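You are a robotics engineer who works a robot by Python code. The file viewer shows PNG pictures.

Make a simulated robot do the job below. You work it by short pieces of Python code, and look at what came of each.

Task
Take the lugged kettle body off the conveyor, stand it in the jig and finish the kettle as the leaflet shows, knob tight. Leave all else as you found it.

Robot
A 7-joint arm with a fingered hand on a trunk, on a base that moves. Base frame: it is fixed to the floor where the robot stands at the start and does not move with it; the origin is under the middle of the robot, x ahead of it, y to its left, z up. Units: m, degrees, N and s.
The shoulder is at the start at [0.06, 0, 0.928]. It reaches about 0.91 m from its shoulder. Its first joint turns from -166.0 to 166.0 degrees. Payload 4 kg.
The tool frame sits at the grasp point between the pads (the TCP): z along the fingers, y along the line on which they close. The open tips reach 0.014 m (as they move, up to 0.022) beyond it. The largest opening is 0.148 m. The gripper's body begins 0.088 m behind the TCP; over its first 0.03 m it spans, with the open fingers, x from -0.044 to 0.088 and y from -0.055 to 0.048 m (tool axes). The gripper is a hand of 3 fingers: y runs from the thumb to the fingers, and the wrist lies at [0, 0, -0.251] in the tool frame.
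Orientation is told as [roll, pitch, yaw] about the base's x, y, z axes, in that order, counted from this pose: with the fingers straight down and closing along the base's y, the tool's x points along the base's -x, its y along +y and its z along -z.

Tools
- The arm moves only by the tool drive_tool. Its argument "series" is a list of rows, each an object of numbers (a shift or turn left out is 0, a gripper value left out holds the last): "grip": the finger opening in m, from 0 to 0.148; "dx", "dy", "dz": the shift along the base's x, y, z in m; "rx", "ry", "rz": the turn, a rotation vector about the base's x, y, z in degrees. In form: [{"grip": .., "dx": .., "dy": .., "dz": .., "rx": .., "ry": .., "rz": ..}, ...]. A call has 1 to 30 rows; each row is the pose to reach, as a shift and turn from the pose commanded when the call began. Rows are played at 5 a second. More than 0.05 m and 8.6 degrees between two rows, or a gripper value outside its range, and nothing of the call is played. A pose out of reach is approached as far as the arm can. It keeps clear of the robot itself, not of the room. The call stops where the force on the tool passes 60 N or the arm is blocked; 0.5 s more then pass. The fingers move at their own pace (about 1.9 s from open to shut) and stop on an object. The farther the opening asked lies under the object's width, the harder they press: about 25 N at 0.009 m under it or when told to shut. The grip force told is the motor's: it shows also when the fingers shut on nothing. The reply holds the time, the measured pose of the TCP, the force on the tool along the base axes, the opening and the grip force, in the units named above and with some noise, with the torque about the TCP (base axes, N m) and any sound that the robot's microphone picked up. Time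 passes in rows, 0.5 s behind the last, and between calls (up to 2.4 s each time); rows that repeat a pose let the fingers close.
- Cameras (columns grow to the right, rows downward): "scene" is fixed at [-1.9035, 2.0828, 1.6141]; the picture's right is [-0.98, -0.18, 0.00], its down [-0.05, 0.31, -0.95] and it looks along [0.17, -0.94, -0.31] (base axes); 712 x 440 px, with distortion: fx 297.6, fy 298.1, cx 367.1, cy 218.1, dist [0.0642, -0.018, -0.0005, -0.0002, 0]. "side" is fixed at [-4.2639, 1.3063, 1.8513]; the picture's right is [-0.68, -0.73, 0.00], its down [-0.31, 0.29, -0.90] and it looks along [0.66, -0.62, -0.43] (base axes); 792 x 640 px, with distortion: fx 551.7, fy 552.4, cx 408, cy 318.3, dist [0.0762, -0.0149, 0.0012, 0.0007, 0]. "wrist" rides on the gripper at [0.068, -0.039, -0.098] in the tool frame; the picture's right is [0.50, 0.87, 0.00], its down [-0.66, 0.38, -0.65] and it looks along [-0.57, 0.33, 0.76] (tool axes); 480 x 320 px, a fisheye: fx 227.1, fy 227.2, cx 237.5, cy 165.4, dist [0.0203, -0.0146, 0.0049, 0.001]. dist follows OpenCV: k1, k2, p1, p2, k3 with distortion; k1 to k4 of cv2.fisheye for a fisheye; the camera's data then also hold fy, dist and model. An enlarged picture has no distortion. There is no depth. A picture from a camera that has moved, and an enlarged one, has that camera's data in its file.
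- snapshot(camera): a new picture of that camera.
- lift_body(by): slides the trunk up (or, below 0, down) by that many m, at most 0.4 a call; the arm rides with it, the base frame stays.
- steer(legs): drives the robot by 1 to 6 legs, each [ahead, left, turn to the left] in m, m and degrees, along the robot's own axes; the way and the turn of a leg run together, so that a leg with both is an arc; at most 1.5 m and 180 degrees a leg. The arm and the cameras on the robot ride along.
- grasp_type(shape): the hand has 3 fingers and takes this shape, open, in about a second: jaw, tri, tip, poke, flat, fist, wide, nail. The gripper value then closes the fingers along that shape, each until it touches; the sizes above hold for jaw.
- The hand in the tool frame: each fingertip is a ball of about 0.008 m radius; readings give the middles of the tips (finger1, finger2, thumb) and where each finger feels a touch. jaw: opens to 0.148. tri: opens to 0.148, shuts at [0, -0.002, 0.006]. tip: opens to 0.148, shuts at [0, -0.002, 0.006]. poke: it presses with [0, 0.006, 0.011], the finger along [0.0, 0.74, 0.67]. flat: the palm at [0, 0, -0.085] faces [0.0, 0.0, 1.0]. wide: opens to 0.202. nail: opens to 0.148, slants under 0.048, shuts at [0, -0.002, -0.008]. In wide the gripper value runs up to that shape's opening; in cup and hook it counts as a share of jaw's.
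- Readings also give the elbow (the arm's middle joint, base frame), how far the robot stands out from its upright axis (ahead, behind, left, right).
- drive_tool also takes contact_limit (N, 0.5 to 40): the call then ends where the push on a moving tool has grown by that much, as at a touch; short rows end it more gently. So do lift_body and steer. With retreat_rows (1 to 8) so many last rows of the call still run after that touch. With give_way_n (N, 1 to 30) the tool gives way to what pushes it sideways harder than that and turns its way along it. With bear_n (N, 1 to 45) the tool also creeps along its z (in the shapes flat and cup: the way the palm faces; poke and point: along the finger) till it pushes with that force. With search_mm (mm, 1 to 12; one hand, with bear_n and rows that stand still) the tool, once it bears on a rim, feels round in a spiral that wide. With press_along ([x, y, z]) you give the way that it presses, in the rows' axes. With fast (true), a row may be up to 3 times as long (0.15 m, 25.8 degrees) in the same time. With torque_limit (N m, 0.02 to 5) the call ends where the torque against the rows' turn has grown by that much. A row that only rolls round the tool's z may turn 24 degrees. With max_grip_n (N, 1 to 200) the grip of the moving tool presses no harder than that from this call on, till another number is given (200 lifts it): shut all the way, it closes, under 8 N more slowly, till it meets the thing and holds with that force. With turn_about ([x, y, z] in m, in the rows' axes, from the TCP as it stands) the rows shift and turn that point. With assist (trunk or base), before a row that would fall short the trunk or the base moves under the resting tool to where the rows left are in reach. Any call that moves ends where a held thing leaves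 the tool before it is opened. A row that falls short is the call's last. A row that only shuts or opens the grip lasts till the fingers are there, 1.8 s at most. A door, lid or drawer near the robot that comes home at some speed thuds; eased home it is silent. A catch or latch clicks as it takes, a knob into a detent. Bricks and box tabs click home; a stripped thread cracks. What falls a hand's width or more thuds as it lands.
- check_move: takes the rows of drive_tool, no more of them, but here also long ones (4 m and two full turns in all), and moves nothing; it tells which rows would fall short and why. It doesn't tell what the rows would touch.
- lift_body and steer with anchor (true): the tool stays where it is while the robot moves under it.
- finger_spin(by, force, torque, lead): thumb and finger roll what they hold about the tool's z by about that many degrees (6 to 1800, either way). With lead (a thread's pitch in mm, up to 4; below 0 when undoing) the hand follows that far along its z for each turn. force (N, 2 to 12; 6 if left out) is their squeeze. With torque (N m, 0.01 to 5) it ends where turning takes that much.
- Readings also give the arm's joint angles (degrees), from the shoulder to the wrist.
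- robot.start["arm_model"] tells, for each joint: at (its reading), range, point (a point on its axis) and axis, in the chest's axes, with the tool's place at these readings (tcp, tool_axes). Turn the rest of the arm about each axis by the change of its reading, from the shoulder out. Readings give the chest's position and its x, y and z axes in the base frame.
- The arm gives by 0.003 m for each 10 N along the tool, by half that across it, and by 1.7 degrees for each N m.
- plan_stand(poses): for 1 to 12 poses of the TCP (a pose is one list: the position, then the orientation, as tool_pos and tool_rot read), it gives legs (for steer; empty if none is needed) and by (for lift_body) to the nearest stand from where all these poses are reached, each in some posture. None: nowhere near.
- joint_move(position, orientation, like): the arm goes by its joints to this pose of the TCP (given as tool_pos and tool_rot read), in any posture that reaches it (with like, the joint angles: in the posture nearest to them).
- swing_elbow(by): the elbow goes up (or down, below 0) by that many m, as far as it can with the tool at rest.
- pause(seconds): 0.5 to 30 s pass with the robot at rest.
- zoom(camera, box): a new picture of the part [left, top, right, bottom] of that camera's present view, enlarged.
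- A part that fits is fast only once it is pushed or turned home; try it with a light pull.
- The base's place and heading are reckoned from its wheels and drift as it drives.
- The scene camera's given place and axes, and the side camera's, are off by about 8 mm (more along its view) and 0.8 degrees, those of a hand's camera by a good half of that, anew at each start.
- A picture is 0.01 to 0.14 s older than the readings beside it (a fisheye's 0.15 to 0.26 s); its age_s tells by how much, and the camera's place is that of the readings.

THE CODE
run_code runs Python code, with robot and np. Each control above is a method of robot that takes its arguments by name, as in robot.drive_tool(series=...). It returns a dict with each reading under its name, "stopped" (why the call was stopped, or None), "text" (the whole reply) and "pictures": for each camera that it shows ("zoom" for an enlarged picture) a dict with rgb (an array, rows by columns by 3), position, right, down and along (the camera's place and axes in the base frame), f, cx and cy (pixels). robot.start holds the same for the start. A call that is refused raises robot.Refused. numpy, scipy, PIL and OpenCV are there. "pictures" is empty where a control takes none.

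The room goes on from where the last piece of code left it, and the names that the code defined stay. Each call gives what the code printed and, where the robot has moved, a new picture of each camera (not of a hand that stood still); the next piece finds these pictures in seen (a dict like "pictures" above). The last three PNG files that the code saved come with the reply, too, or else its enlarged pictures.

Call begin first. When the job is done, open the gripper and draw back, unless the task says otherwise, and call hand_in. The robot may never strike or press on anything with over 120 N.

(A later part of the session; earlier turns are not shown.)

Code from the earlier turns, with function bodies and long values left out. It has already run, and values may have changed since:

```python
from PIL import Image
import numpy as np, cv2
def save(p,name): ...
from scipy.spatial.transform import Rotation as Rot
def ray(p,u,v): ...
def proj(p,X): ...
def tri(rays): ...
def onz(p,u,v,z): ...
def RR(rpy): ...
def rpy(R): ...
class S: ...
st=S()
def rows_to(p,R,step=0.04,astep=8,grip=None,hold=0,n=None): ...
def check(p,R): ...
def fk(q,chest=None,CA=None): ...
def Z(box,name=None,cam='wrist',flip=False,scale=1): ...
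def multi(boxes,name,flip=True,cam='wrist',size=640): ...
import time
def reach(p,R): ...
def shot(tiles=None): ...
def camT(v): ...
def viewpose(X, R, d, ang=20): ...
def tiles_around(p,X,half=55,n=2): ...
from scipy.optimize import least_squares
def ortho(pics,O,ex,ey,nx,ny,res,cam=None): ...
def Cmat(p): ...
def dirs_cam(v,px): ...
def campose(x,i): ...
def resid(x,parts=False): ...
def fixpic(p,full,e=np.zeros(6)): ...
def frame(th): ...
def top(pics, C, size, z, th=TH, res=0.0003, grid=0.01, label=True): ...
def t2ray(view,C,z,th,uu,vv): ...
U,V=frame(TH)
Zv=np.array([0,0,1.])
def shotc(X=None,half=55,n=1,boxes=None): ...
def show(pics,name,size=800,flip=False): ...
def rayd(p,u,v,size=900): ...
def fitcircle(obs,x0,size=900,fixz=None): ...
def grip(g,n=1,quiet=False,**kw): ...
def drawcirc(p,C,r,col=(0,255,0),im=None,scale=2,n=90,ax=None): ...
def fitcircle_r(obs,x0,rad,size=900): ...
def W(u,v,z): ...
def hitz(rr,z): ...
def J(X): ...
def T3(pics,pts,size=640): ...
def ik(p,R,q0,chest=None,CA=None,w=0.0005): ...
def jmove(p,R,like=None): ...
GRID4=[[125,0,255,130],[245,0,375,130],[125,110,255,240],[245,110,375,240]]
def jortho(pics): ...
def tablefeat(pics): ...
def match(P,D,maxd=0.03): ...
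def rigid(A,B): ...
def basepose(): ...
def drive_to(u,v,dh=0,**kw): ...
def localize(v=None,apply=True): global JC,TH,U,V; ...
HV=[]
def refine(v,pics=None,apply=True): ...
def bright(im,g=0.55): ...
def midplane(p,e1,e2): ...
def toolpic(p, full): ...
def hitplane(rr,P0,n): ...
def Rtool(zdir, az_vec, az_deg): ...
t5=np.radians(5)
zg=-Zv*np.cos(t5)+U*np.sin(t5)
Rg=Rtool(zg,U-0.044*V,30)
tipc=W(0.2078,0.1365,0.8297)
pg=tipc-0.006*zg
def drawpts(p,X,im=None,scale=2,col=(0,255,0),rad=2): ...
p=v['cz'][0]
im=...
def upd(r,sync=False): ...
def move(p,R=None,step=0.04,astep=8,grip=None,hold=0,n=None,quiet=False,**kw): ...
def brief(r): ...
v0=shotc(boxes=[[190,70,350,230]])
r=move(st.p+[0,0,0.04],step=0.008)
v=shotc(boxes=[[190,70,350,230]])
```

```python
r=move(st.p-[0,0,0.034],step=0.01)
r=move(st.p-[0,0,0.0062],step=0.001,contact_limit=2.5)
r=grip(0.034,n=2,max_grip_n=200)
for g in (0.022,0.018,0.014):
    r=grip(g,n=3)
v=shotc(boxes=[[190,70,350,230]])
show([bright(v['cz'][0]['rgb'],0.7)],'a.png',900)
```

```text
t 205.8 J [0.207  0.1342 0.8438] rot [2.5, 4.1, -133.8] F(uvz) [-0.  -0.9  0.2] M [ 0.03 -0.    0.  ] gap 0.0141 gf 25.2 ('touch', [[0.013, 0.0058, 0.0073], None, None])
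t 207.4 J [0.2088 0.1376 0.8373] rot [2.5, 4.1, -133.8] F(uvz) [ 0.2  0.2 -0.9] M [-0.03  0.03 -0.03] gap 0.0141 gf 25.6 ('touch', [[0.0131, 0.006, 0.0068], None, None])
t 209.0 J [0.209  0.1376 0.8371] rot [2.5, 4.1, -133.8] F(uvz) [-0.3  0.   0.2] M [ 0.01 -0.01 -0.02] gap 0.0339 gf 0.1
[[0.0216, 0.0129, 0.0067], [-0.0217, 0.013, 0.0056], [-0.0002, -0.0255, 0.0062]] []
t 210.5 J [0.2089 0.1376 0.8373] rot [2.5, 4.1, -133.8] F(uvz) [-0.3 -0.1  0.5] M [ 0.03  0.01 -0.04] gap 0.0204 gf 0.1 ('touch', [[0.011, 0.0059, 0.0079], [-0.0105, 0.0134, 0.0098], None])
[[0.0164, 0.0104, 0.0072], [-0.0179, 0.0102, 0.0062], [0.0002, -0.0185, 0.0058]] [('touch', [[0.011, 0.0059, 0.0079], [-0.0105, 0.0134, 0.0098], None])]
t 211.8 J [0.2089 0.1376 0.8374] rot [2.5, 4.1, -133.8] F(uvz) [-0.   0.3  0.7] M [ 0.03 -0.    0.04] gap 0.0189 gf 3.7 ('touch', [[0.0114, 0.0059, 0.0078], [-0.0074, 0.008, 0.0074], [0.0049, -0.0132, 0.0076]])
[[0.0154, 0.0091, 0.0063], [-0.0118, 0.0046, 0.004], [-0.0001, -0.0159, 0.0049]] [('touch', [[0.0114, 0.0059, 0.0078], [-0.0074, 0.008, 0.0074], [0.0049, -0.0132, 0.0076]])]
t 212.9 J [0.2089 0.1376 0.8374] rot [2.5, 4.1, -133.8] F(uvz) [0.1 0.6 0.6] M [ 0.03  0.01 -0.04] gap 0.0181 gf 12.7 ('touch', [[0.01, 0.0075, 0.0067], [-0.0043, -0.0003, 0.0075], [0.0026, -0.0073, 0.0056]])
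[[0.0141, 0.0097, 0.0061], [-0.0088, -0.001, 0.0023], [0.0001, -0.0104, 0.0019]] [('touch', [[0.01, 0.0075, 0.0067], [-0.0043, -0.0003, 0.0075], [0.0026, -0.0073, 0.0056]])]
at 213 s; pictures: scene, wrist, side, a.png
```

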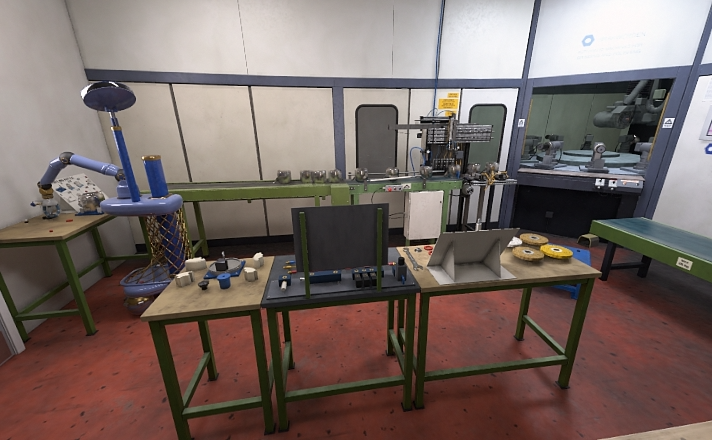

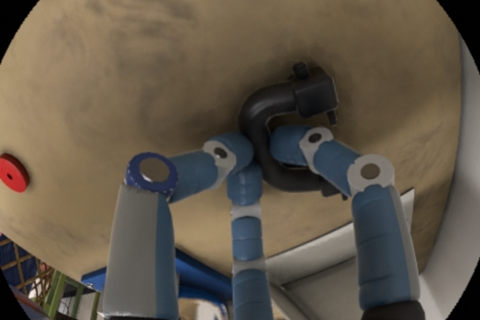

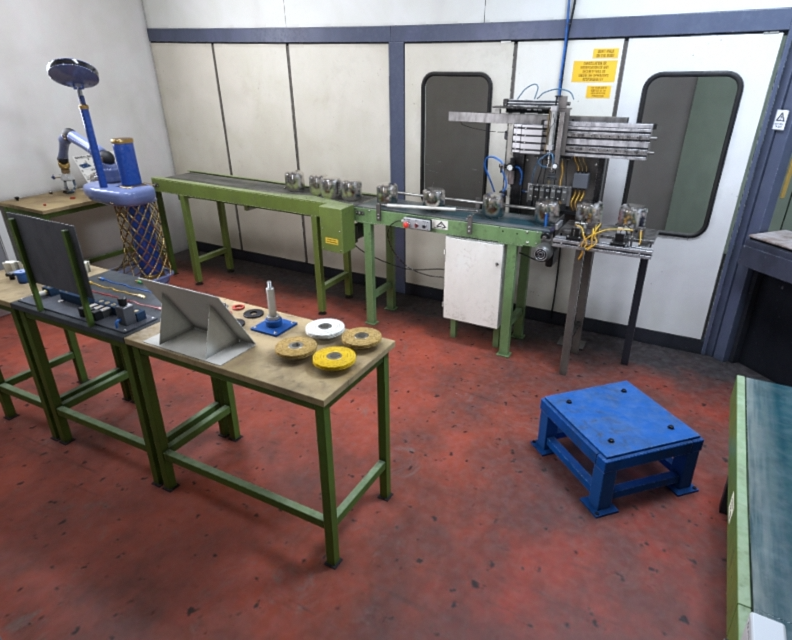

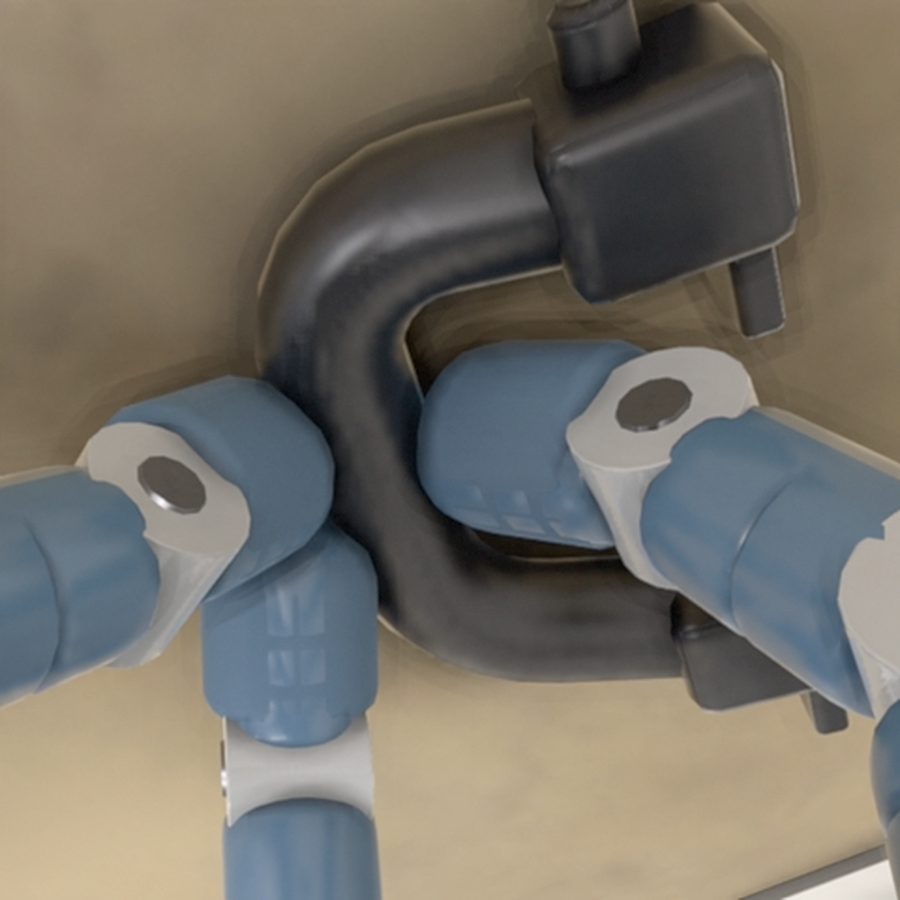

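```python
r=grip(0.009,n=4,max_grip_n=25)
r=move(st.p+[0,0,0.05],step=0.008)
r=move(st.p+[0,0,0.08])
v=shotc(boxes=[[220,55,370,205],[280,55,350,135],[305,160,365,220]]);brief(st.last)
show([bright(v['cz'][0]['rgb'],0.6)],'a.png',960)
show([bright(p['rgb'],0.6) for p in v['cz'][1:]],'b.png',900)
```

```text
t 214.7 J [0.2088 0.1376 0.8376] rot [2.5, 4.1, -133.8] F(uvz) [0.  0.3 0.8] M [-0.02  0.02  0.  ] gap 0.0161 gf 20.9 ('touch', [[0.0106, 0.0065, 0.0072], [-0.0046, -0.0027, 0.007], None])
[[0.013, 0.0105, 0.005], [-0.0086, -0.002, 0.0021], [0.0007, -0.0086, 0.0021]] [('touch', [[0.0106, 0.0065, 0.0072], [-0.0046, -0.0027, 0.007], None])]
t 216.5 J [0.2075 0.1371 0.8876] rot [2.5, 4.2, -133.8] F(uvz) [ 0.3  0.4 -0.2] M [0.04 0.02 0.  ] gap 0.0155 gf 18.4 ('touch', [[0.0114, 0.0069, 0.0076], [-0.0026, -0.0018, 0.0068], [0.0013, -0.0069, 0.0073]])
t 217.4 J [0.2103 0.1368 0.9658] rot [2.5, 4.2, -133.8] F(uvz) [ 0.4 -0.1 -0.8] M [ 0.01 -0.   -0.01] gap 0.0155 gf 18.6 ('touch', [[0.0123, 0.0061, 0.0082], [-0.0032, -0.0008, 0.0066], [0.0016, -0.0077, 0.0069]])
t 217.9 J [0.2103 0.1366 0.9653] rot [2.6, 4.2, -133.8] F(uvz) [ 0.2 -0.2 -0.5] M [-0.02  0.01  0.02] gap 0.0156 gf 18.6 ('touch', [[0.0121, 0.006, 0.0083], [-0.0029, -0.0019, 0.0075], [0.0022, -0.0087, 0.0065]])
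at 218 s; pictures: scene, wrist, side, a.png, b.png
```

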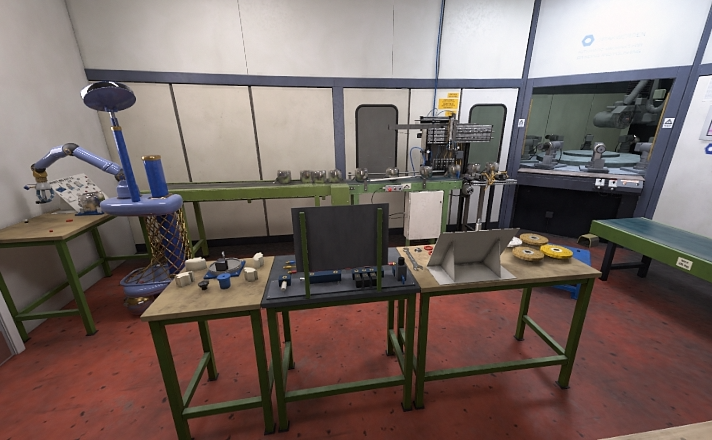

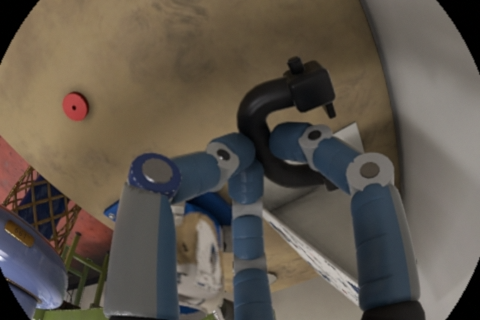

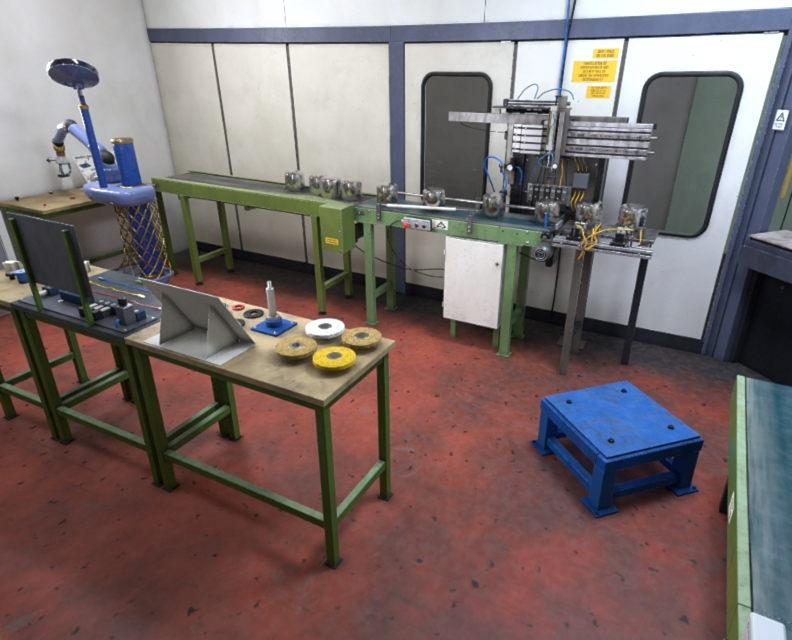

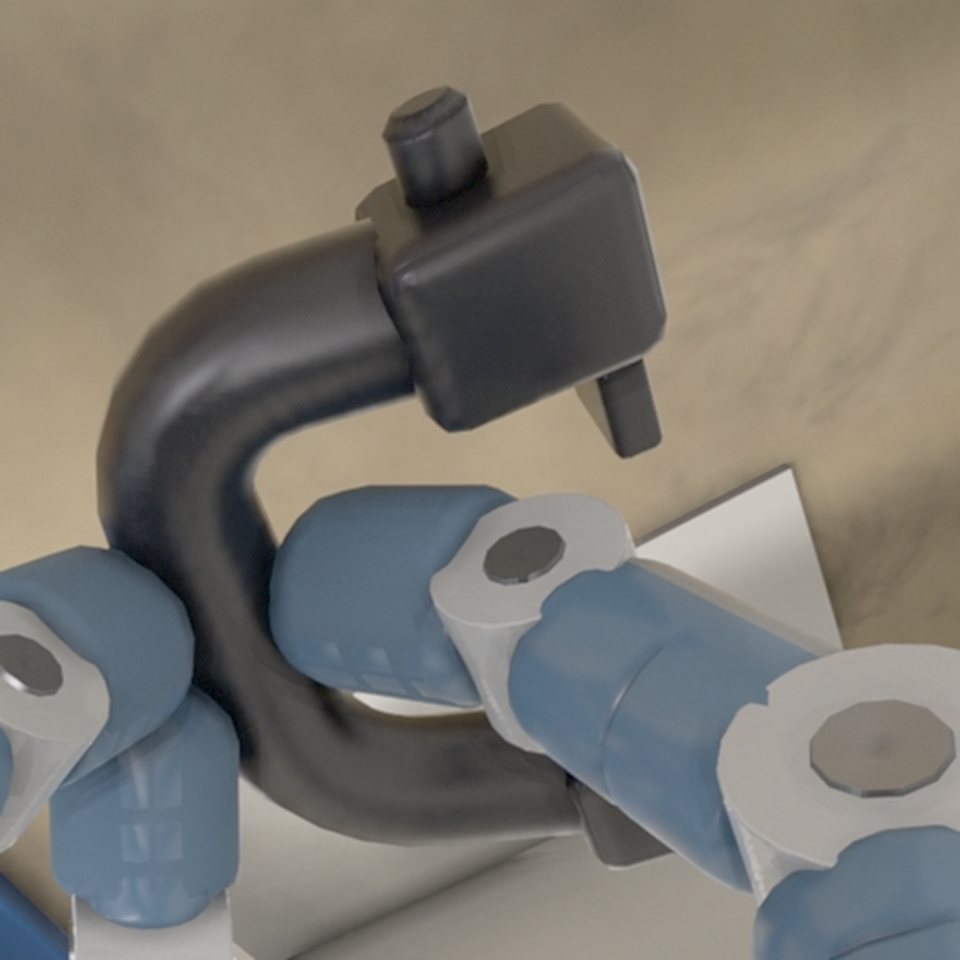

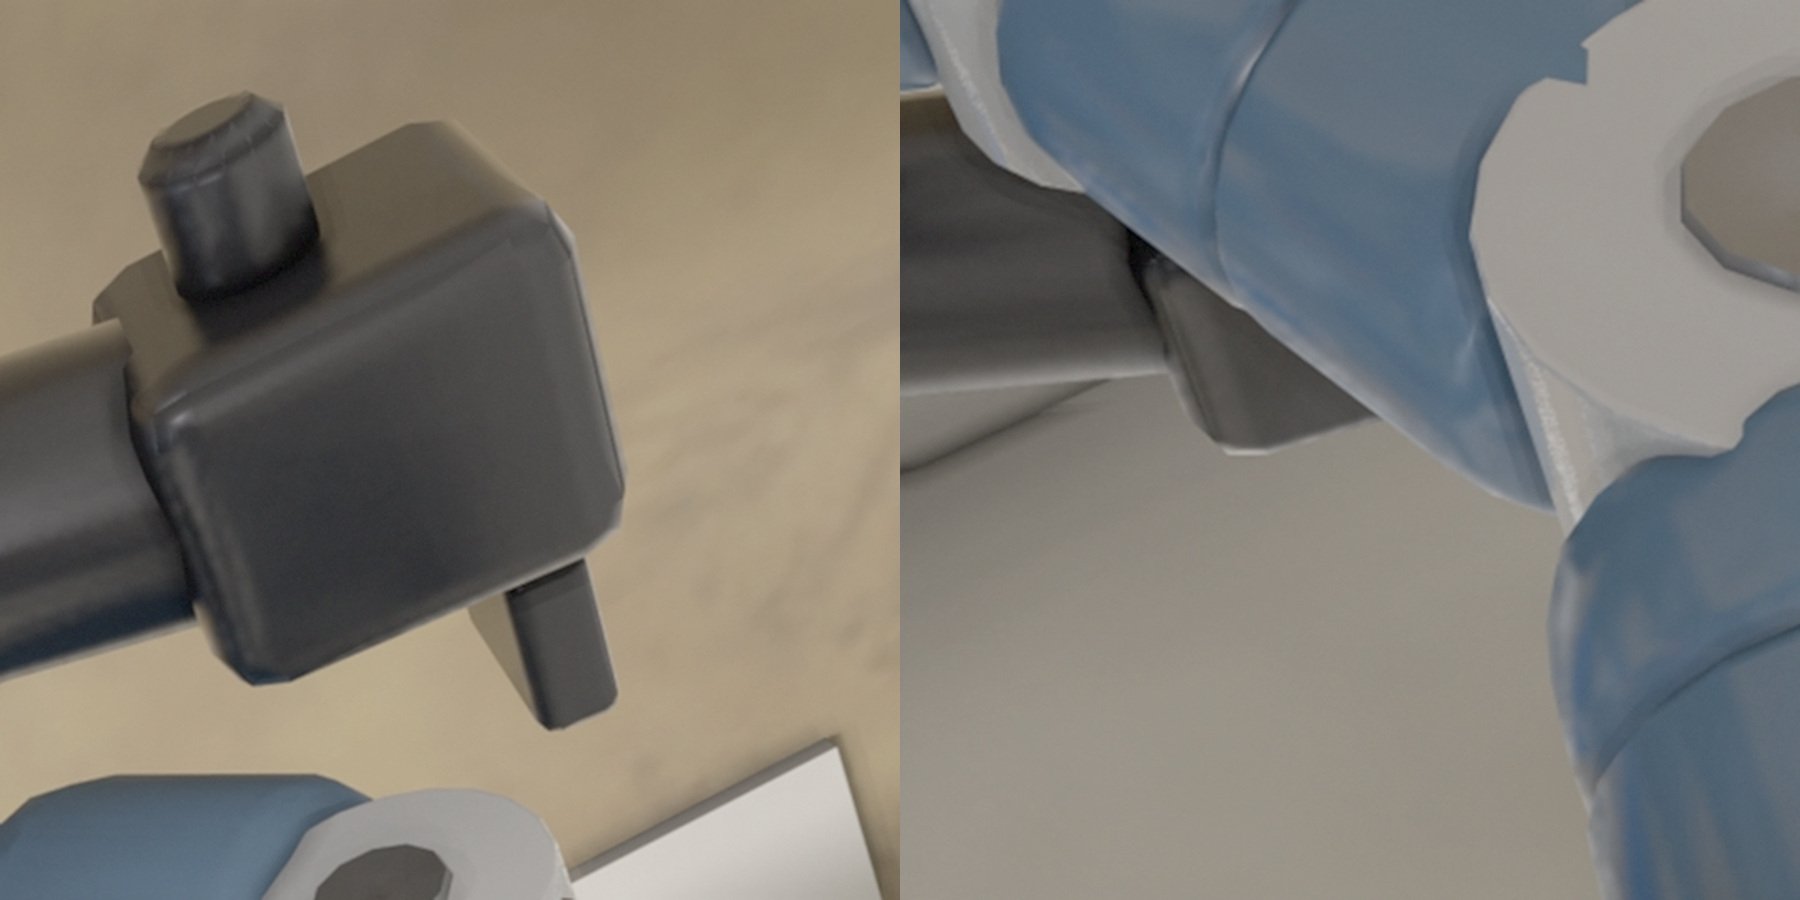

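```python
VH=v
def edges(p,lo=12,sig=1.0):
    im=bright(p['rgb'],0.6).astype(np.float32)
    g=cv2.GaussianBlur(im,(0,0),sig)
    L=g[...,0]*0.6+g[...,1]*0.4
    gx=cv2.Sobel(L,cv2.CV_32F,1,0)/8;gy=cv2.Sobel(L,cv2.CV_32F,0,1)/8;m=np.hypot(gx,gy)
    ys,xs=np.nonzero(m>lo/4);k=(xs>4)&(ys>4)&(xs<m.shape[1]-5)&(ys<m.shape[0]-5);xs,ys=xs[k],ys[k]
    nx=gx[ys,xs]/m[ys,xs];ny=gy[ys,xs]/m[ys,xs]
    from scipy.ndimage import map_coordinates as mc
    a=mc(m,[ys-ny,xs-nx],order=1);b=m[ys,xs];c=mc(m,[ys+ny,xs+nx],order=1)
    k=(b>a)&(b>=c);t=0.5*(a-c)/(a-2*b+c-1e-9)
    P=np.c_[xs+t*nx,ys+t*ny][k];N=np.c_[nx,ny][k]
    col=lambda s:np.stack([mc(g[...,i],[P[:,1]+s*N[:,1],P[:,0]+s*N[:,0]],order=1) for i in range(3)],1)
    return P,N,col(-3.5),col(3.5),b[k]
def rays_px(p,P):
    c=np.c_[(P[:,0]-p['cx'])/p['f'],(P[:,1]-p['cy'])/p['f'],np.ones(len(P))];D=c@Cmat(p).T
    return D/np.linalg.norm(D,axis=1)[:,None]
def sd_box(X,c,h,r):
    q=np.abs(X-c)-(np.array(h)-r);return np.linalg.norm(np.maximum(q,0),axis=-1)+np.minimum(q.max(-1),0)-r
def sd_seg(X,a,b):
    ab=b-a;t=np.clip(((X-a)@ab)/(ab@ab),0,1);return np.linalg.norm(X-a-t[...,None]*ab,axis=-1)
tube0=np.array([(0.012,0.0335),(-0.002,0.035),(-0.009,0.0345),(-0.014,0.031),(-0.016,0.025),(-0.0172,0.0),(-0.016,-0.008),(-0.011,-0.015),(-0.003,-0.021),(0.012,-0.028)])-[0.024,0.025]
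SH0=np.r_[[-0.006,0.010,0.010,0.0085,0.002,-0.0615,0.00175,0.007,0.010,0.012,-0.008,0.0035,0.0245,0.0074],tube0.ravel()]
def sdf_handle(X,s):
    bx,hx,hy,hz,rr,zl,tx,ty,l1,l2,px,pr,pz,tr=s[:14];T=s[14:].reshape(-1,2)
    d=np.minimum(sd_box(X,[bx,0,hz],[hx,hy,hz],rr),sd_box(X,[bx,0,zl+hz],[hx,hy,hz],rr))
    d=np.minimum(d,sd_box(X,[0,0,-l1/2+0.002],[tx,ty,l1/2+0.002],0.0006))
    d=np.minimum(d,sd_box(X,[0,0,zl-l2/2+0.002],[tx,ty,l2/2+0.002],0.0006))
    q=np.stack([np.hypot(X[...,0]-px,X[...,1])-(pr-0.0012),np.abs(X[...,2]-(pz-0.006))-(0.006-0.0012)],-1)
    d=np.minimum(d,np.linalg.norm(np.maximum(q,0),axis=-1)+np.minimum(q.max(-1),0)-0.0012)
    for i in range(len(T)-1):
        d=np.minimum(d,sd_seg(X,np.array([T[i,0],0,T[i,1]]),np.array([T[i+1,0],0,T[i+1,1]]))-tr)
    return d
def closest(o,D,Rm,t,sdf,span=0.07,cen=(-0.015,0,-0.025)):
    oo=Rm.T@(o-t);DD=D@Rm;tc=(np.array(cen)-oo)@DD.T
    ts=tc[:,None]+np.linspace(-span,span,71);d=sdf(oo+DD[:,None]*ts[...,None]);tb=ts[np.arange(len(D)),d.argmin(1)]
    ts=tb[:,None]+np.linspace(-0.002,0.002,11);d=sdf(oo+DD[:,None]*ts[...,None]);i=d.argmin(1)
    return ts[np.arange(len(D)),i],d.min(1)
def pose_apply(Rm,t,e): return Rm@Rot.from_rotvec(e[3:6]).as_matrix(),t+e[:3]
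def sel_edges(p,E,Rm,t,sdf,tol,filt,maxn=500,**kw):
    P,N,cin,cout,mag=E;k=filt(cin,cout,mag);P,N=P[k],N[k]
    D=rays_px(p,P);tt,d=closest(p['position'],D,Rm,t,sdf,**kw)
    D2=rays_px(p,P+N);d2=sdf((p['position']+D2*tt[:,None]-t)@Rm)
    px=tt*np.linalg.norm(D2-D,axis=1)
    k=(np.abs(d)<tol)&((d2-d)/px>0.75);idx=np.nonzero(k)[0]
    if len(idx)>maxn: idx=idx[np.linspace(0,len(idx)-1,maxn).astype(int)]
    return P[idx],D[idx],tt[idx],d[idx]
hfilt=lambda ci,co,m:(ci.max(1)<125)&(ci[:,2]-ci[:,0]<14)&(co[:,2]-co[:,0]<6)&(m>4)
hx_=U*np.cos(t5)+Zv*np.sin(t5);RH0=np.array([hx_,np.cross(V,hx_),V]).T;tH0=W(0.2297+0.0243,0.1255+0.0255,0.831)
Rh0=Rg.T@RH0;th0=Rg.T@(tH0-pg)
views=[(vv['cz'][0],RH0,tH0) for vv in HV]+[(toolpic(VH['z'][0],VH['full']),Rh0,th0)]
EE=[edges(p) for p,_,_ in views]
def fit(views,EE,s,tols,free_shape,sdfun=sdf_handle,filt=hfilt,prior=(0.01,0.2),s0=None,ssig=0.0015,**kw):
    poses=[(Rm.copy(),t.copy()) for _,Rm,t in views];s=s.copy();n=len(views);s0=s.copy() if s0 is None else s0
    for tol in tols:
        sel=[sel_edges(p,E,Rm,t,lambda X:sdfun(X,s),tol,filt,**kw) for (p,_,_),E,(Rm,t) in zip(views,EE,poses)]
        def f(x):
            ss=s+x[6*n:] if free_shape else s;out=[]
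            for i,((p,Ri,ti),(Rm,t),(P,D,tt,d)) in enumerate(zip(views,poses,sel)):
                R2,t2=pose_apply(Rm,t,x[6*i:6*i+6]);r_=sdfun((p['position']+D*tt[:,None]-t2)@R2,ss)/(tol/3)
                out+=[np.sign(r_)*np.sqrt(np.log1p(r_**2))*(tol/3)/0.0003,(t2-ti)/prior[0],Rot.from_matrix(Ri.T@R2).as_rotvec()/prior[1]]
            if free_shape: out.append((ss-s0)/ssig)
            return np.concatenate(out)
        so=least_squares(f,np.zeros(6*n+(len(s) if free_shape else 0)),x_scale=0.001,max_nfev=8);x=so.x
        poses=[pose_apply(Rm,t,x[6*i:6*i+6]) for i,(Rm,t) in enumerate(poses)]
        if free_shape: s=s+x[6*n:]
    print('n',[len(q[0]) for q in sel],'mad mm',[round(float(np.median(np.abs(q[3])))*1000,3) for q in sel])
    fit.cov=np.linalg.pinv(so.jac.T@so.jac)
    return poses,s,sel
def overlay(p,sel,scale=2):
    im=cv2.resize(bright(p['rgb'],0.6),None,fx=scale,fy=scale,interpolation=cv2.INTER_CUBIC)
    for q,d in zip(sel[0],sel[3]):
        cv2.circle(im,(int((q[0]+.5)*scale),int((q[1]+.5)*scale)),1,(0,255,0) if abs(d)<0.00015 else ((255,0,0) if d>0 else (0,128,255)),-1)
    return im
t0=time.time()
poses,SH,sel=fit(views,EE,SH0,[0.006,0.004,0.003,0.002],False)
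views2=[(p,Rm,t) for (p,_,_),(Rm,t) in zip(views,poses)]
poses,SH,sel=fit(views2,EE,SH0,[0.0015,0.001,0.0007,0.0005,0.0005],True,prior=(0.003,0.05));print(time.time()-t0)
print(SH*1000)
for Rm,t in poses[:3]: print(J(t),np.degrees(Rot.from_matrix(RH0.T@Rm).as_rotvec()))
print((poses[3][1]-th0)@Rh0,np.degrees(Rot.from_matrix(Rh0.T@poses[3][0]).as_rotvec()))
show([overlay(p,s_) for (p,_,_),s_ in zip(views[:2],sel)],'a.png',900);show([overlay(p,s_) for (p,_,_),s_ in zip(views[2:],sel[2:])],'b.png',900)
```

```text
n [500, 500, 500, 500] mad mm [0.515, 0.556, 0.566, 0.474]
n [500, 500, 500, 500] mad mm [0.077, 0.122, 0.076, 0.068]
41.63375496864319
[ -5.6176   9.5579   9.8816   8.2066   2.5761 -60.566    1.8671   6.9526
  10.147   13.4264  -7.671    3.1687  23.5515   7.0549 -11.989    8.5617
 -26.9347  11.2643 -32.123   10.0127 -36.9673   6.3033 -39.5129   1.1136
 -41.244  -27.683  -40.1479 -34.1737 -36.1507 -41.0276 -29.7348 -45.4947
 -11.6767 -52.1174]
[0.2506 0.1507 0.8369] [ 1.5763 -0.8528  1.5245]
[0.2519 0.1541 0.8356] [ 0.0908 -0.2288  2.2894]
[0.2535 0.1525 0.8345] [-0.2257 -0.3491  1.9006]
[ 0.0025 -0.0009 -0.0008] [-0.031   4.6964  0.2871]
at 218 s; pictures: a.png, b.png
```

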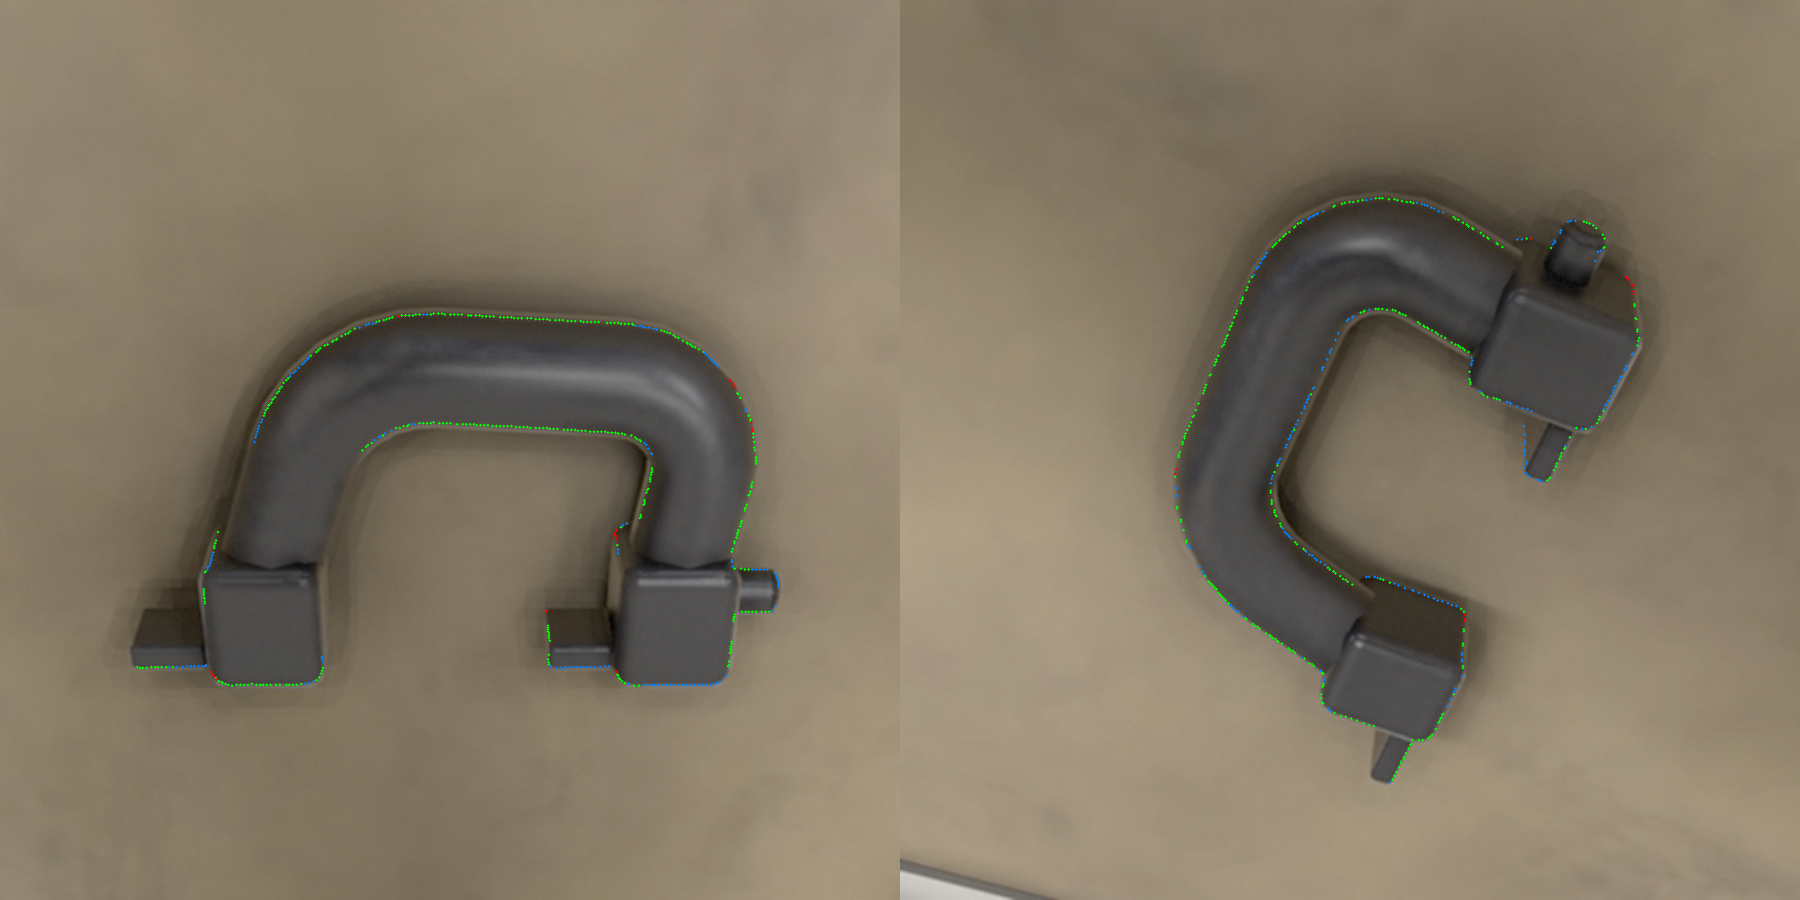

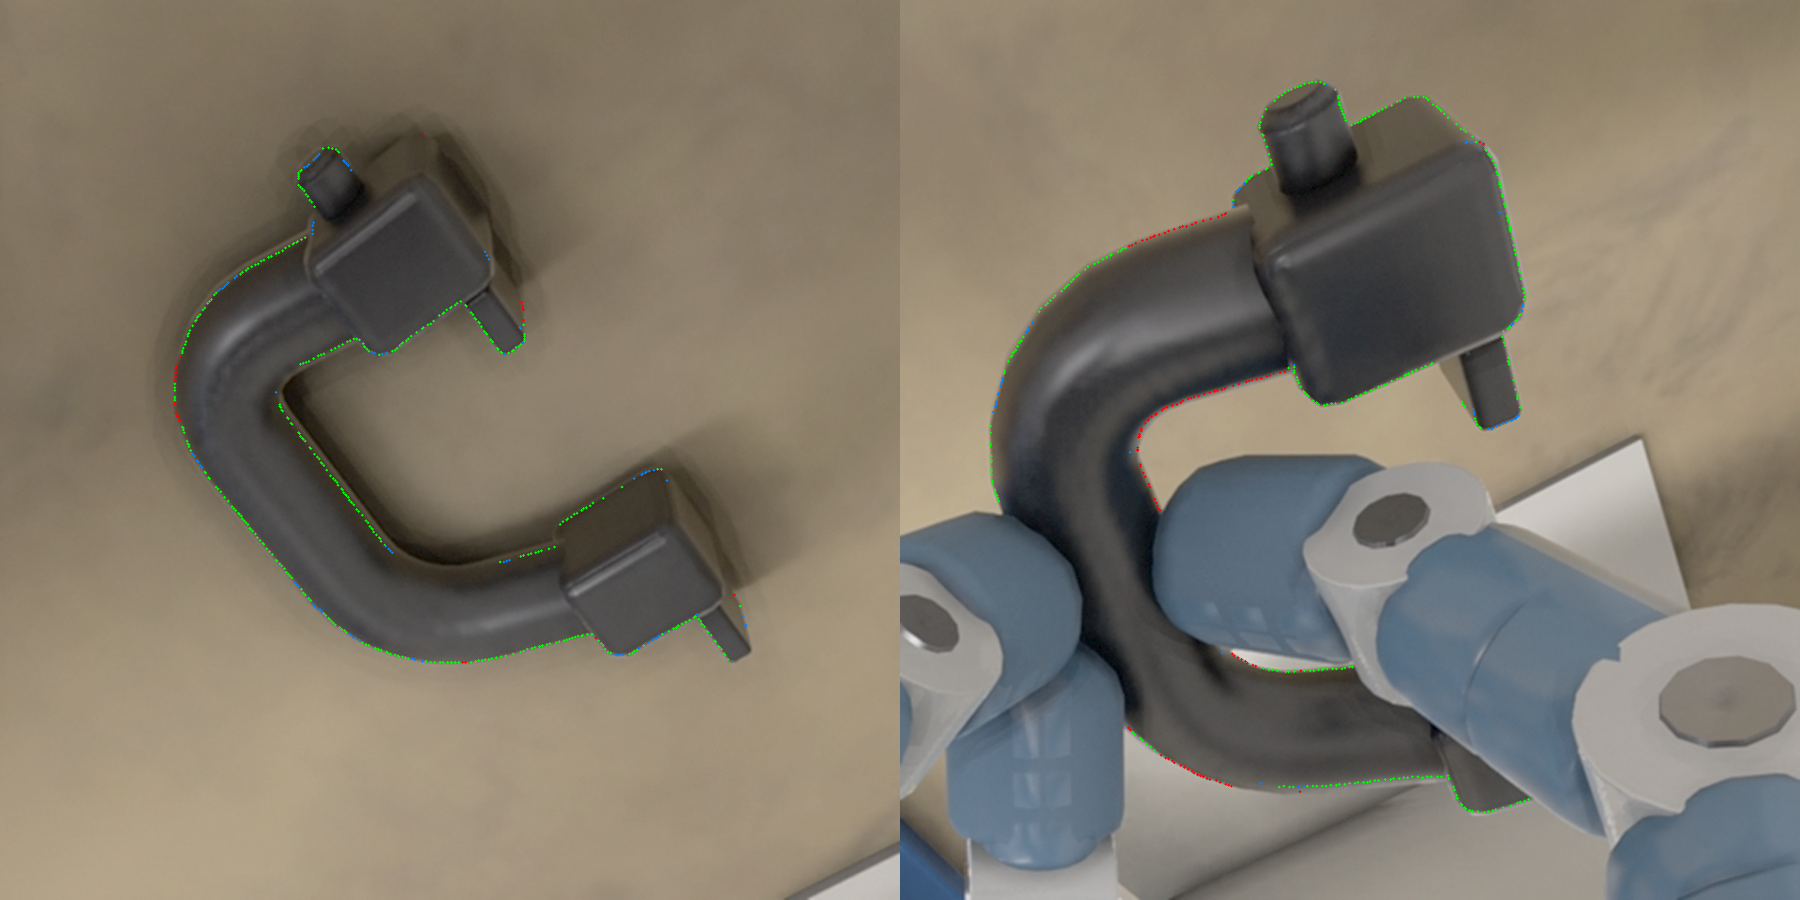

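```python
def fit2(views,EE,s,tols,pose_t,pose_h):
    s=s.copy();extra=np.zeros(9+1)
    for tol in tols:
        ps=[(pose_t[0],pose_t[1]+extra[3*i:3*i+3]) for i in range(3)]+[pose_h]
        sel=[sel_edges(p,E,Rm,t,lambda X:sdf_handle(X,s)+(extra[9] if i<3 else 0),tol,hfilt,maxn=350) for i,((p,_,_),E,(Rm,t)) in enumerate(zip(views,EE,ps))]
        def f(x):
            ss=s+x[22:];pt=pose_apply(*pose_t,x[:6]);ph=pose_apply(*pose_h,x[6:12]);ex=extra+x[12:22];out=[]
            for i,((p,_,_),(P,D,tt,d)) in enumerate(zip(views,sel)):
                R2,t2=(pt[0],pt[1]+ex[3*i:3*i+3]) if i<3 else ph
                r_=(sdf_handle((p['position']+D*tt[:,None]-t2)@R2,ss)+(ex[9] if i<3 else 0))/(tol/3)
                out.append(np.sign(r_)*np.sqrt(np.log1p(r_**2))*(tol/3)/0.0006)
            out+=[ex[:9]/0.0005,[ex[9]/0.001],(ss-SH0)/0.0015,[(ss[5]+0.0625)/0.0002],[(pt[1][2]-0.831)/0.0005]]
            return np.concatenate(out)
        x=least_squares(f,np.zeros(22+len(s)),x_scale=0.001,max_nfev=8).x
        s=s+x[22:];pose_t=pose_apply(*pose_t,x[:6]);pose_h=pose_apply(*pose_h,x[6:12]);extra=extra+x[12:22]
    print([round(float(np.median(np.abs(q[3])))*1000,3) for q in sel],extra*1000)
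    return s,pose_t,pose_h,sel
SH2,pt_,ph_,sel=fit2(views,EE,SH,[0.002,0.0015,0.001,0.0007,0.0005,0.0005],(RH0,tH0),poses[3])
print(SH2*1000);print(J(pt_[1]),np.degrees(Rot.from_matrix(RH0.T@pt_[0]).as_rotvec()))
print((ph_[1]-th0)@Rh0,np.degrees(Rot.from_matrix(Rh0.T@ph_[0]).as_rotvec()))
show([overlay(views[i][0],sel[i]) for i in (0,3)],'a.png',900)
```

```text
[0.076, 0.07, 0.08, 0.11] [ 0.4686 -0.045   0.5215 -0.2045  0.369  -0.0627 -0.2635 -0.3234 -0.2749
  0.2378]
[ -5.6218   9.9442  10.2548   8.5172   2.8317 -62.3157   2.0387   7.3898
  10.3212  12.3059  -7.7296   3.3486  24.2858   7.4337 -11.9429   8.8307
 -27.2712  11.4754 -33.0971  10.0772 -38.0533   5.9048 -40.3355   0.6611
 -41.9502 -25.4451 -41.673  -33.3293 -37.2199 -42.2514 -28.7052 -47.5682
 -12.0792 -53.2323]
[0.2533 0.1514 0.8312] [ 0.5151 -0.3415  1.3717]
[ 0.0027  0.0018 -0.0024] [-0.0692  4.5172 -0.2014]
at 218 s; pictures: a.png
```

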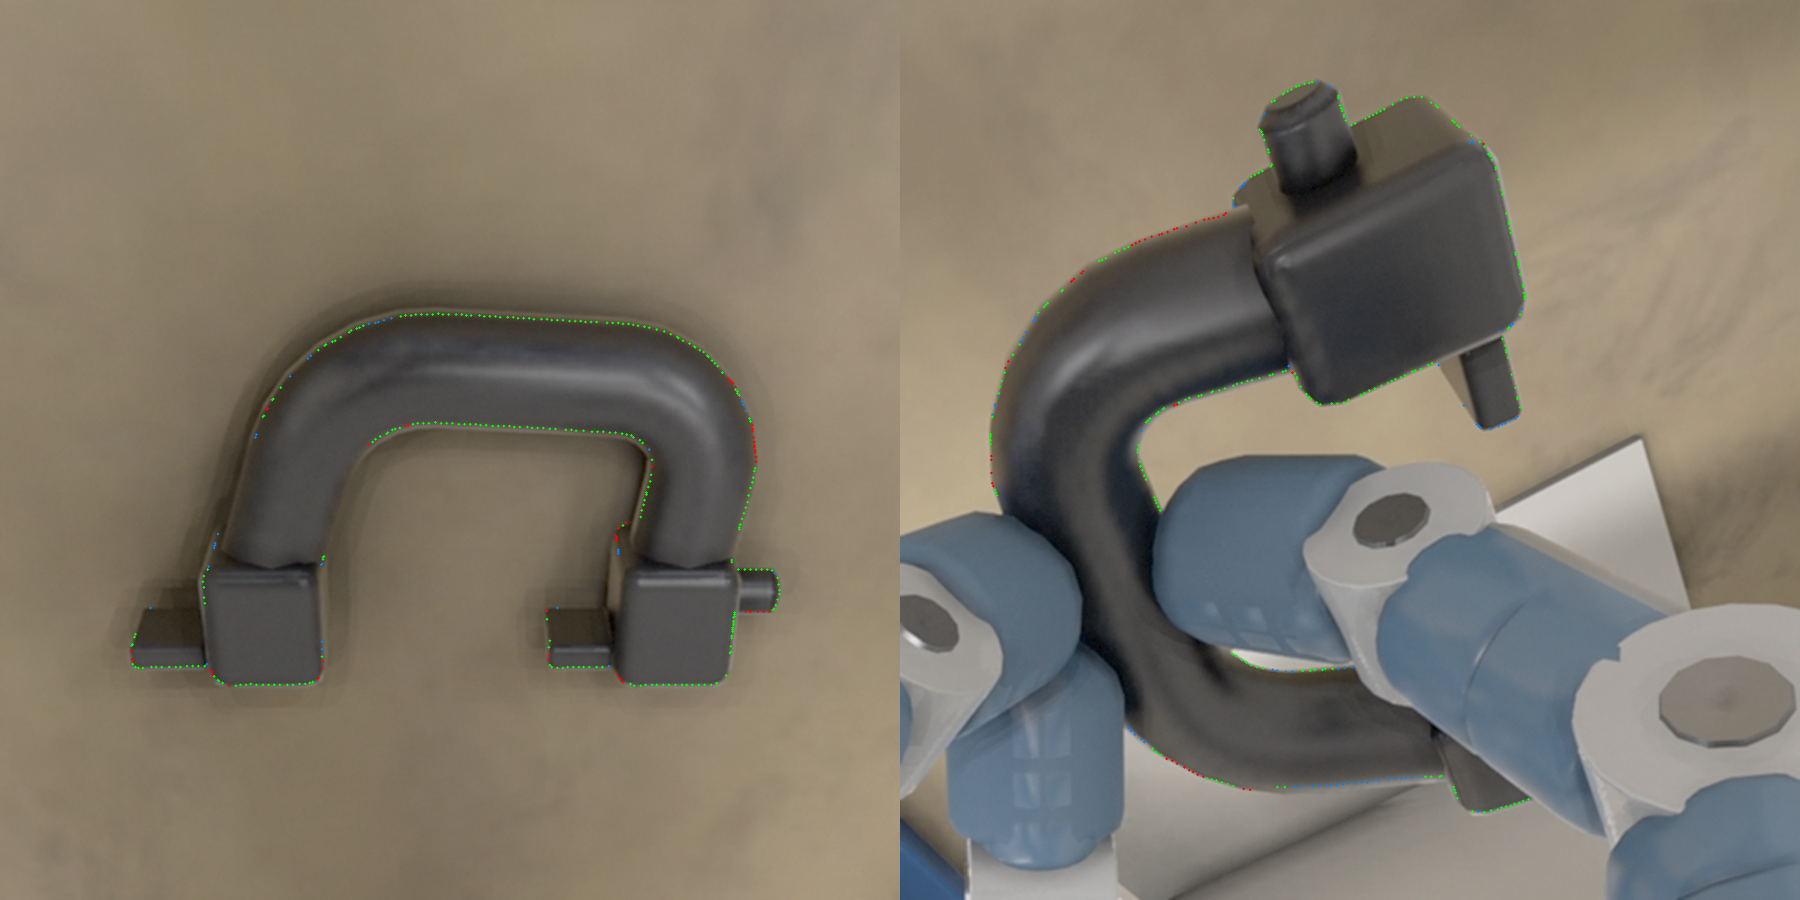

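```python
Rh,th=ph_
def tool_for(Rh,th,RHF,tHF):
    R=RHF@Rh.T;return np.array(tHF)-R@th,R
r=move(W(0.2,0.22,1.08))
r=drive_to(-0.70,0.16)
RHF=np.array([-V,U,Zv]).T
p,R=tool_for(Rh,th,RHF,W(0.0,0.19,1.05));print(J(p),rpy(R),J(st.p));print(reach(p,R))
```

```text
t 219.1 J [0.1992 0.2207 1.0812] rot [2.6, 4.2, -133.9] F(uvz) [-0.1 -0.2 -0.7] M [0.02 0.07 0.03] gap 0.0152 gf 17.4 ('touch', [[0.012, 0.0063, 0.009], [-0.0032, -0.0007, 0.0079], [0.0022, -0.0075, 0.008]])
t 221.2 J [-0.0756  0.2213  1.0814] rot [2.5, 4.2, -133.7] F(uvz) [-0.1  0.3  0. ] M [-0.01  0.01  0.  ] gap 0.0157 gf 17.7 ('touch', [[0.0119, 0.0065, 0.0077], [-0.0024, -0.001, 0.008], [0.0007, -0.008, 0.008]])
base (array([-0.6989,  0.1595]), np.float64(0.08299362167376145))
[-0.0106  0.2377  1.0341] [-90.0722  31.9883 108.9826] [-0.0756  0.2213  1.0814]
(True, 'every row is in reach')
at 221 s; pictures: scene, wrist, side
```

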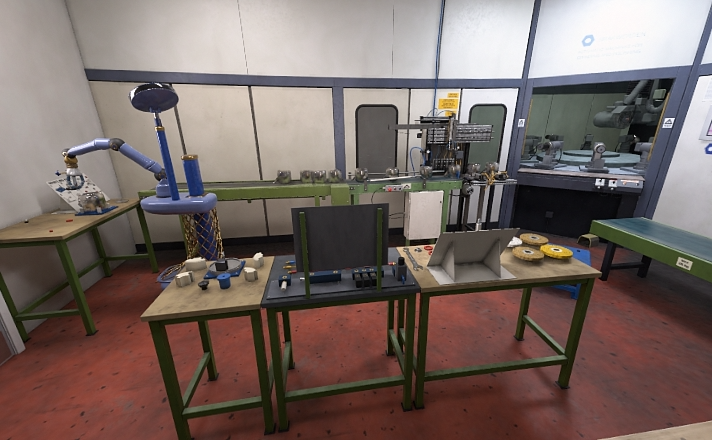

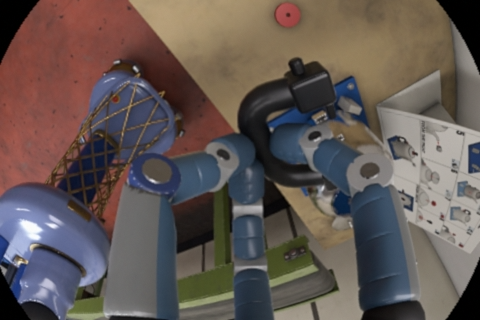

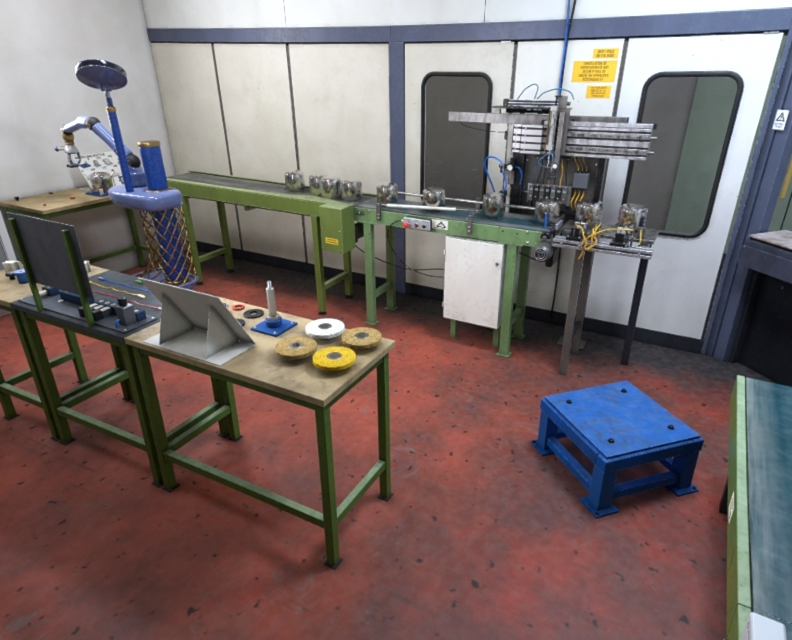

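```python
r=move(W(0.0,0.33,1.12))
r=upd(robot.lift_body(by=-0.08),True)
TOPB=[[100,0,230,130],[220,0,350,110],[340,0,460,130]]
v=localize(shotc(boxes=TOPB));v=localize(shotc(boxes=TOPB),False)
RHF=np.array([-V,U,Zv]).T
p,R=tool_for(Rh,th,RHF,W(0.0,0.19,1.03));ok,t=reach(p,R);print(t)
if ok:
    r=move(p,R,astep=5,step=0.02);print(r['joint angles'],J(r['elbow']))
```

```text
t 222.5 J [-0.0097  0.3175  1.1156] rot [2.6, 4.0, -133.9] F(uvz) [-0.4  0.  -1. ] M [ 0.04  0.02 -0.01] gap 0.0149 gf 17.9 ('touch', [[0.0121, 0.0071, 0.0077], [-0.0042, 0.0007, 0.0081], [0.0022, -0.0072, 0.0079]])
  >> ['out of reach, approached as far as the arm can: row 4 (row 4: the arm is stretched; short by 0.018 m and 0.0 degrees)']
loc 1339 [0.2403 0.253 ] [1.3863 0.3343] 0.055 0.9999
loc 1339 [0.2434 0.2522] [-0.2289  0.3215] -0.007 0.9985
every row is in reach
t 226.1 J [-0.008   0.3143  1.0348] rot [1.1, 8.0, -136.8] F(uvz) [-0.4  0.3  1.2] M [ 0.02 -0.03 -0.03] gap 0.0093 gf 16.2
  >> ['heard: thud', 'stopped in row 3: the held thing left the tool; the commanded pose is now the measured one']
[-19.7, 53.0, -18.9, 37.8, 16.2, 82.8, 73.9] [-0.362  0.248  1.245]
at 226 s; pictures: scene, wrist, side, 440_zoom.png, 441_zoom.png, 442_zoom.png
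```

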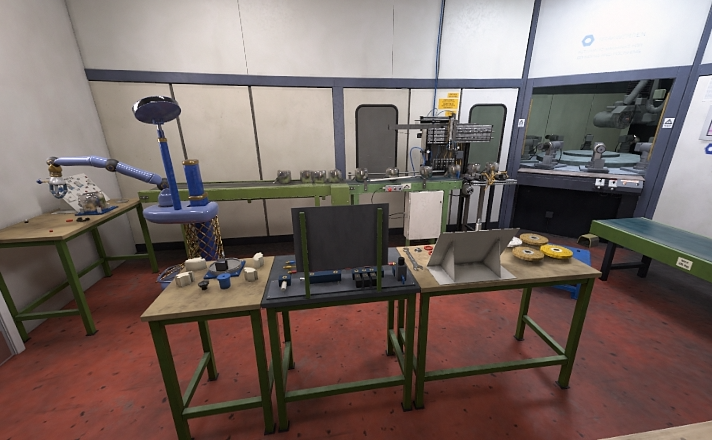

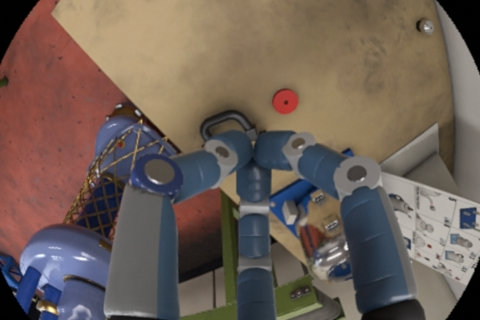

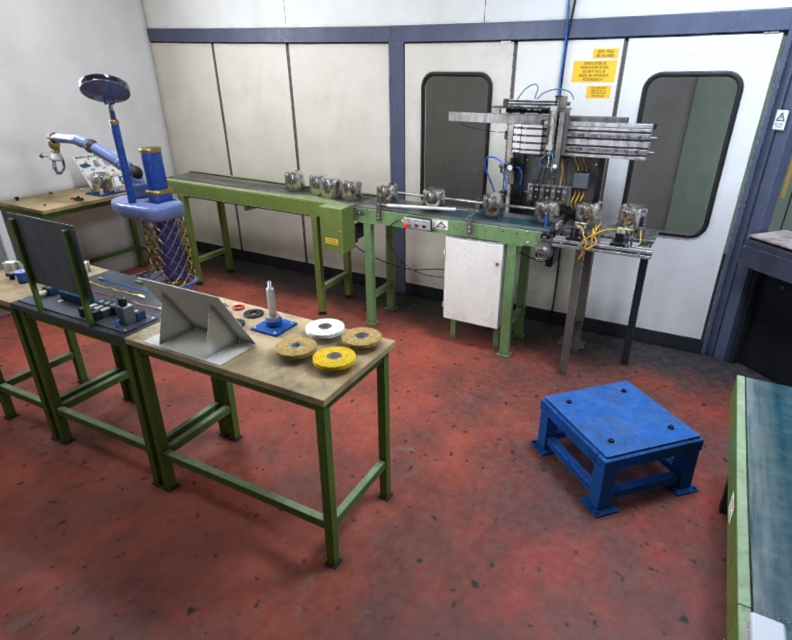

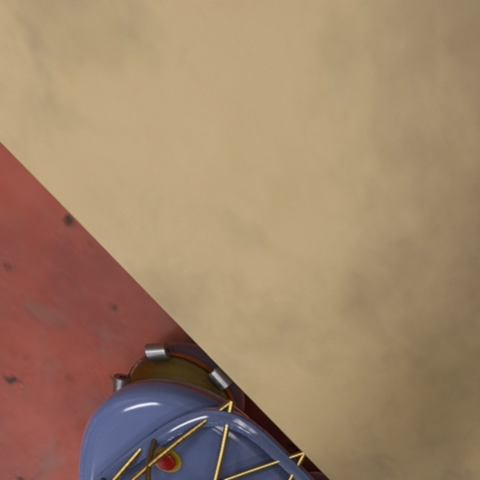

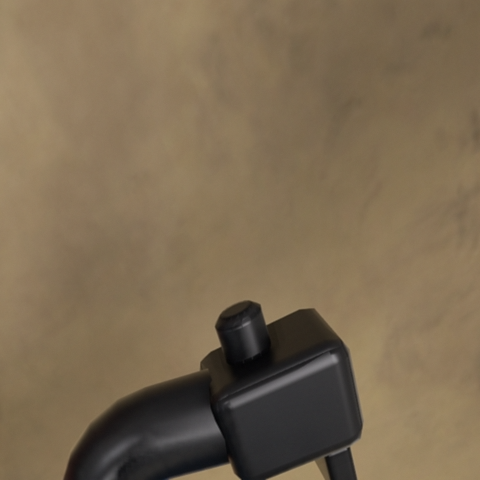

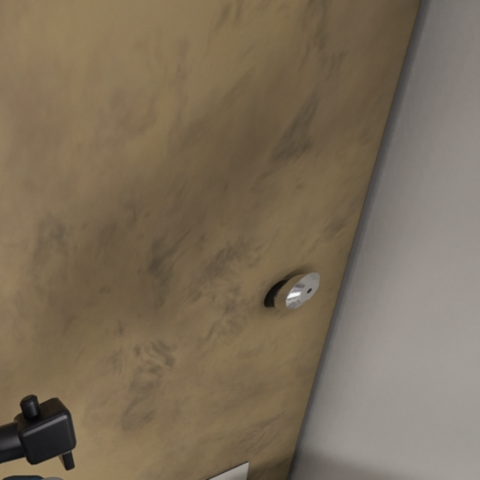

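```python
r=grip(0.148,n=2,max_grip_n=200,quiet=True)
r=move(W(-0.09,0.27,1.0),RR([0,0,-11]))
v=shotc(boxes=GRID4+[[160,30,340,210]])
show([bright(v['cz'][-1]['rgb'],0.7)],'a.png',900)
```

```text
t 232.1 J [-0.0899  0.27    0.9987] rot [-0.1, -0.1, -10.9] F(uvz) [-0.1  0.4 -0.1] M [0.01 0.03 0.01] gap 0.1474 gf 0.0
at 233 s; pictures: scene, wrist, side, a.png
```

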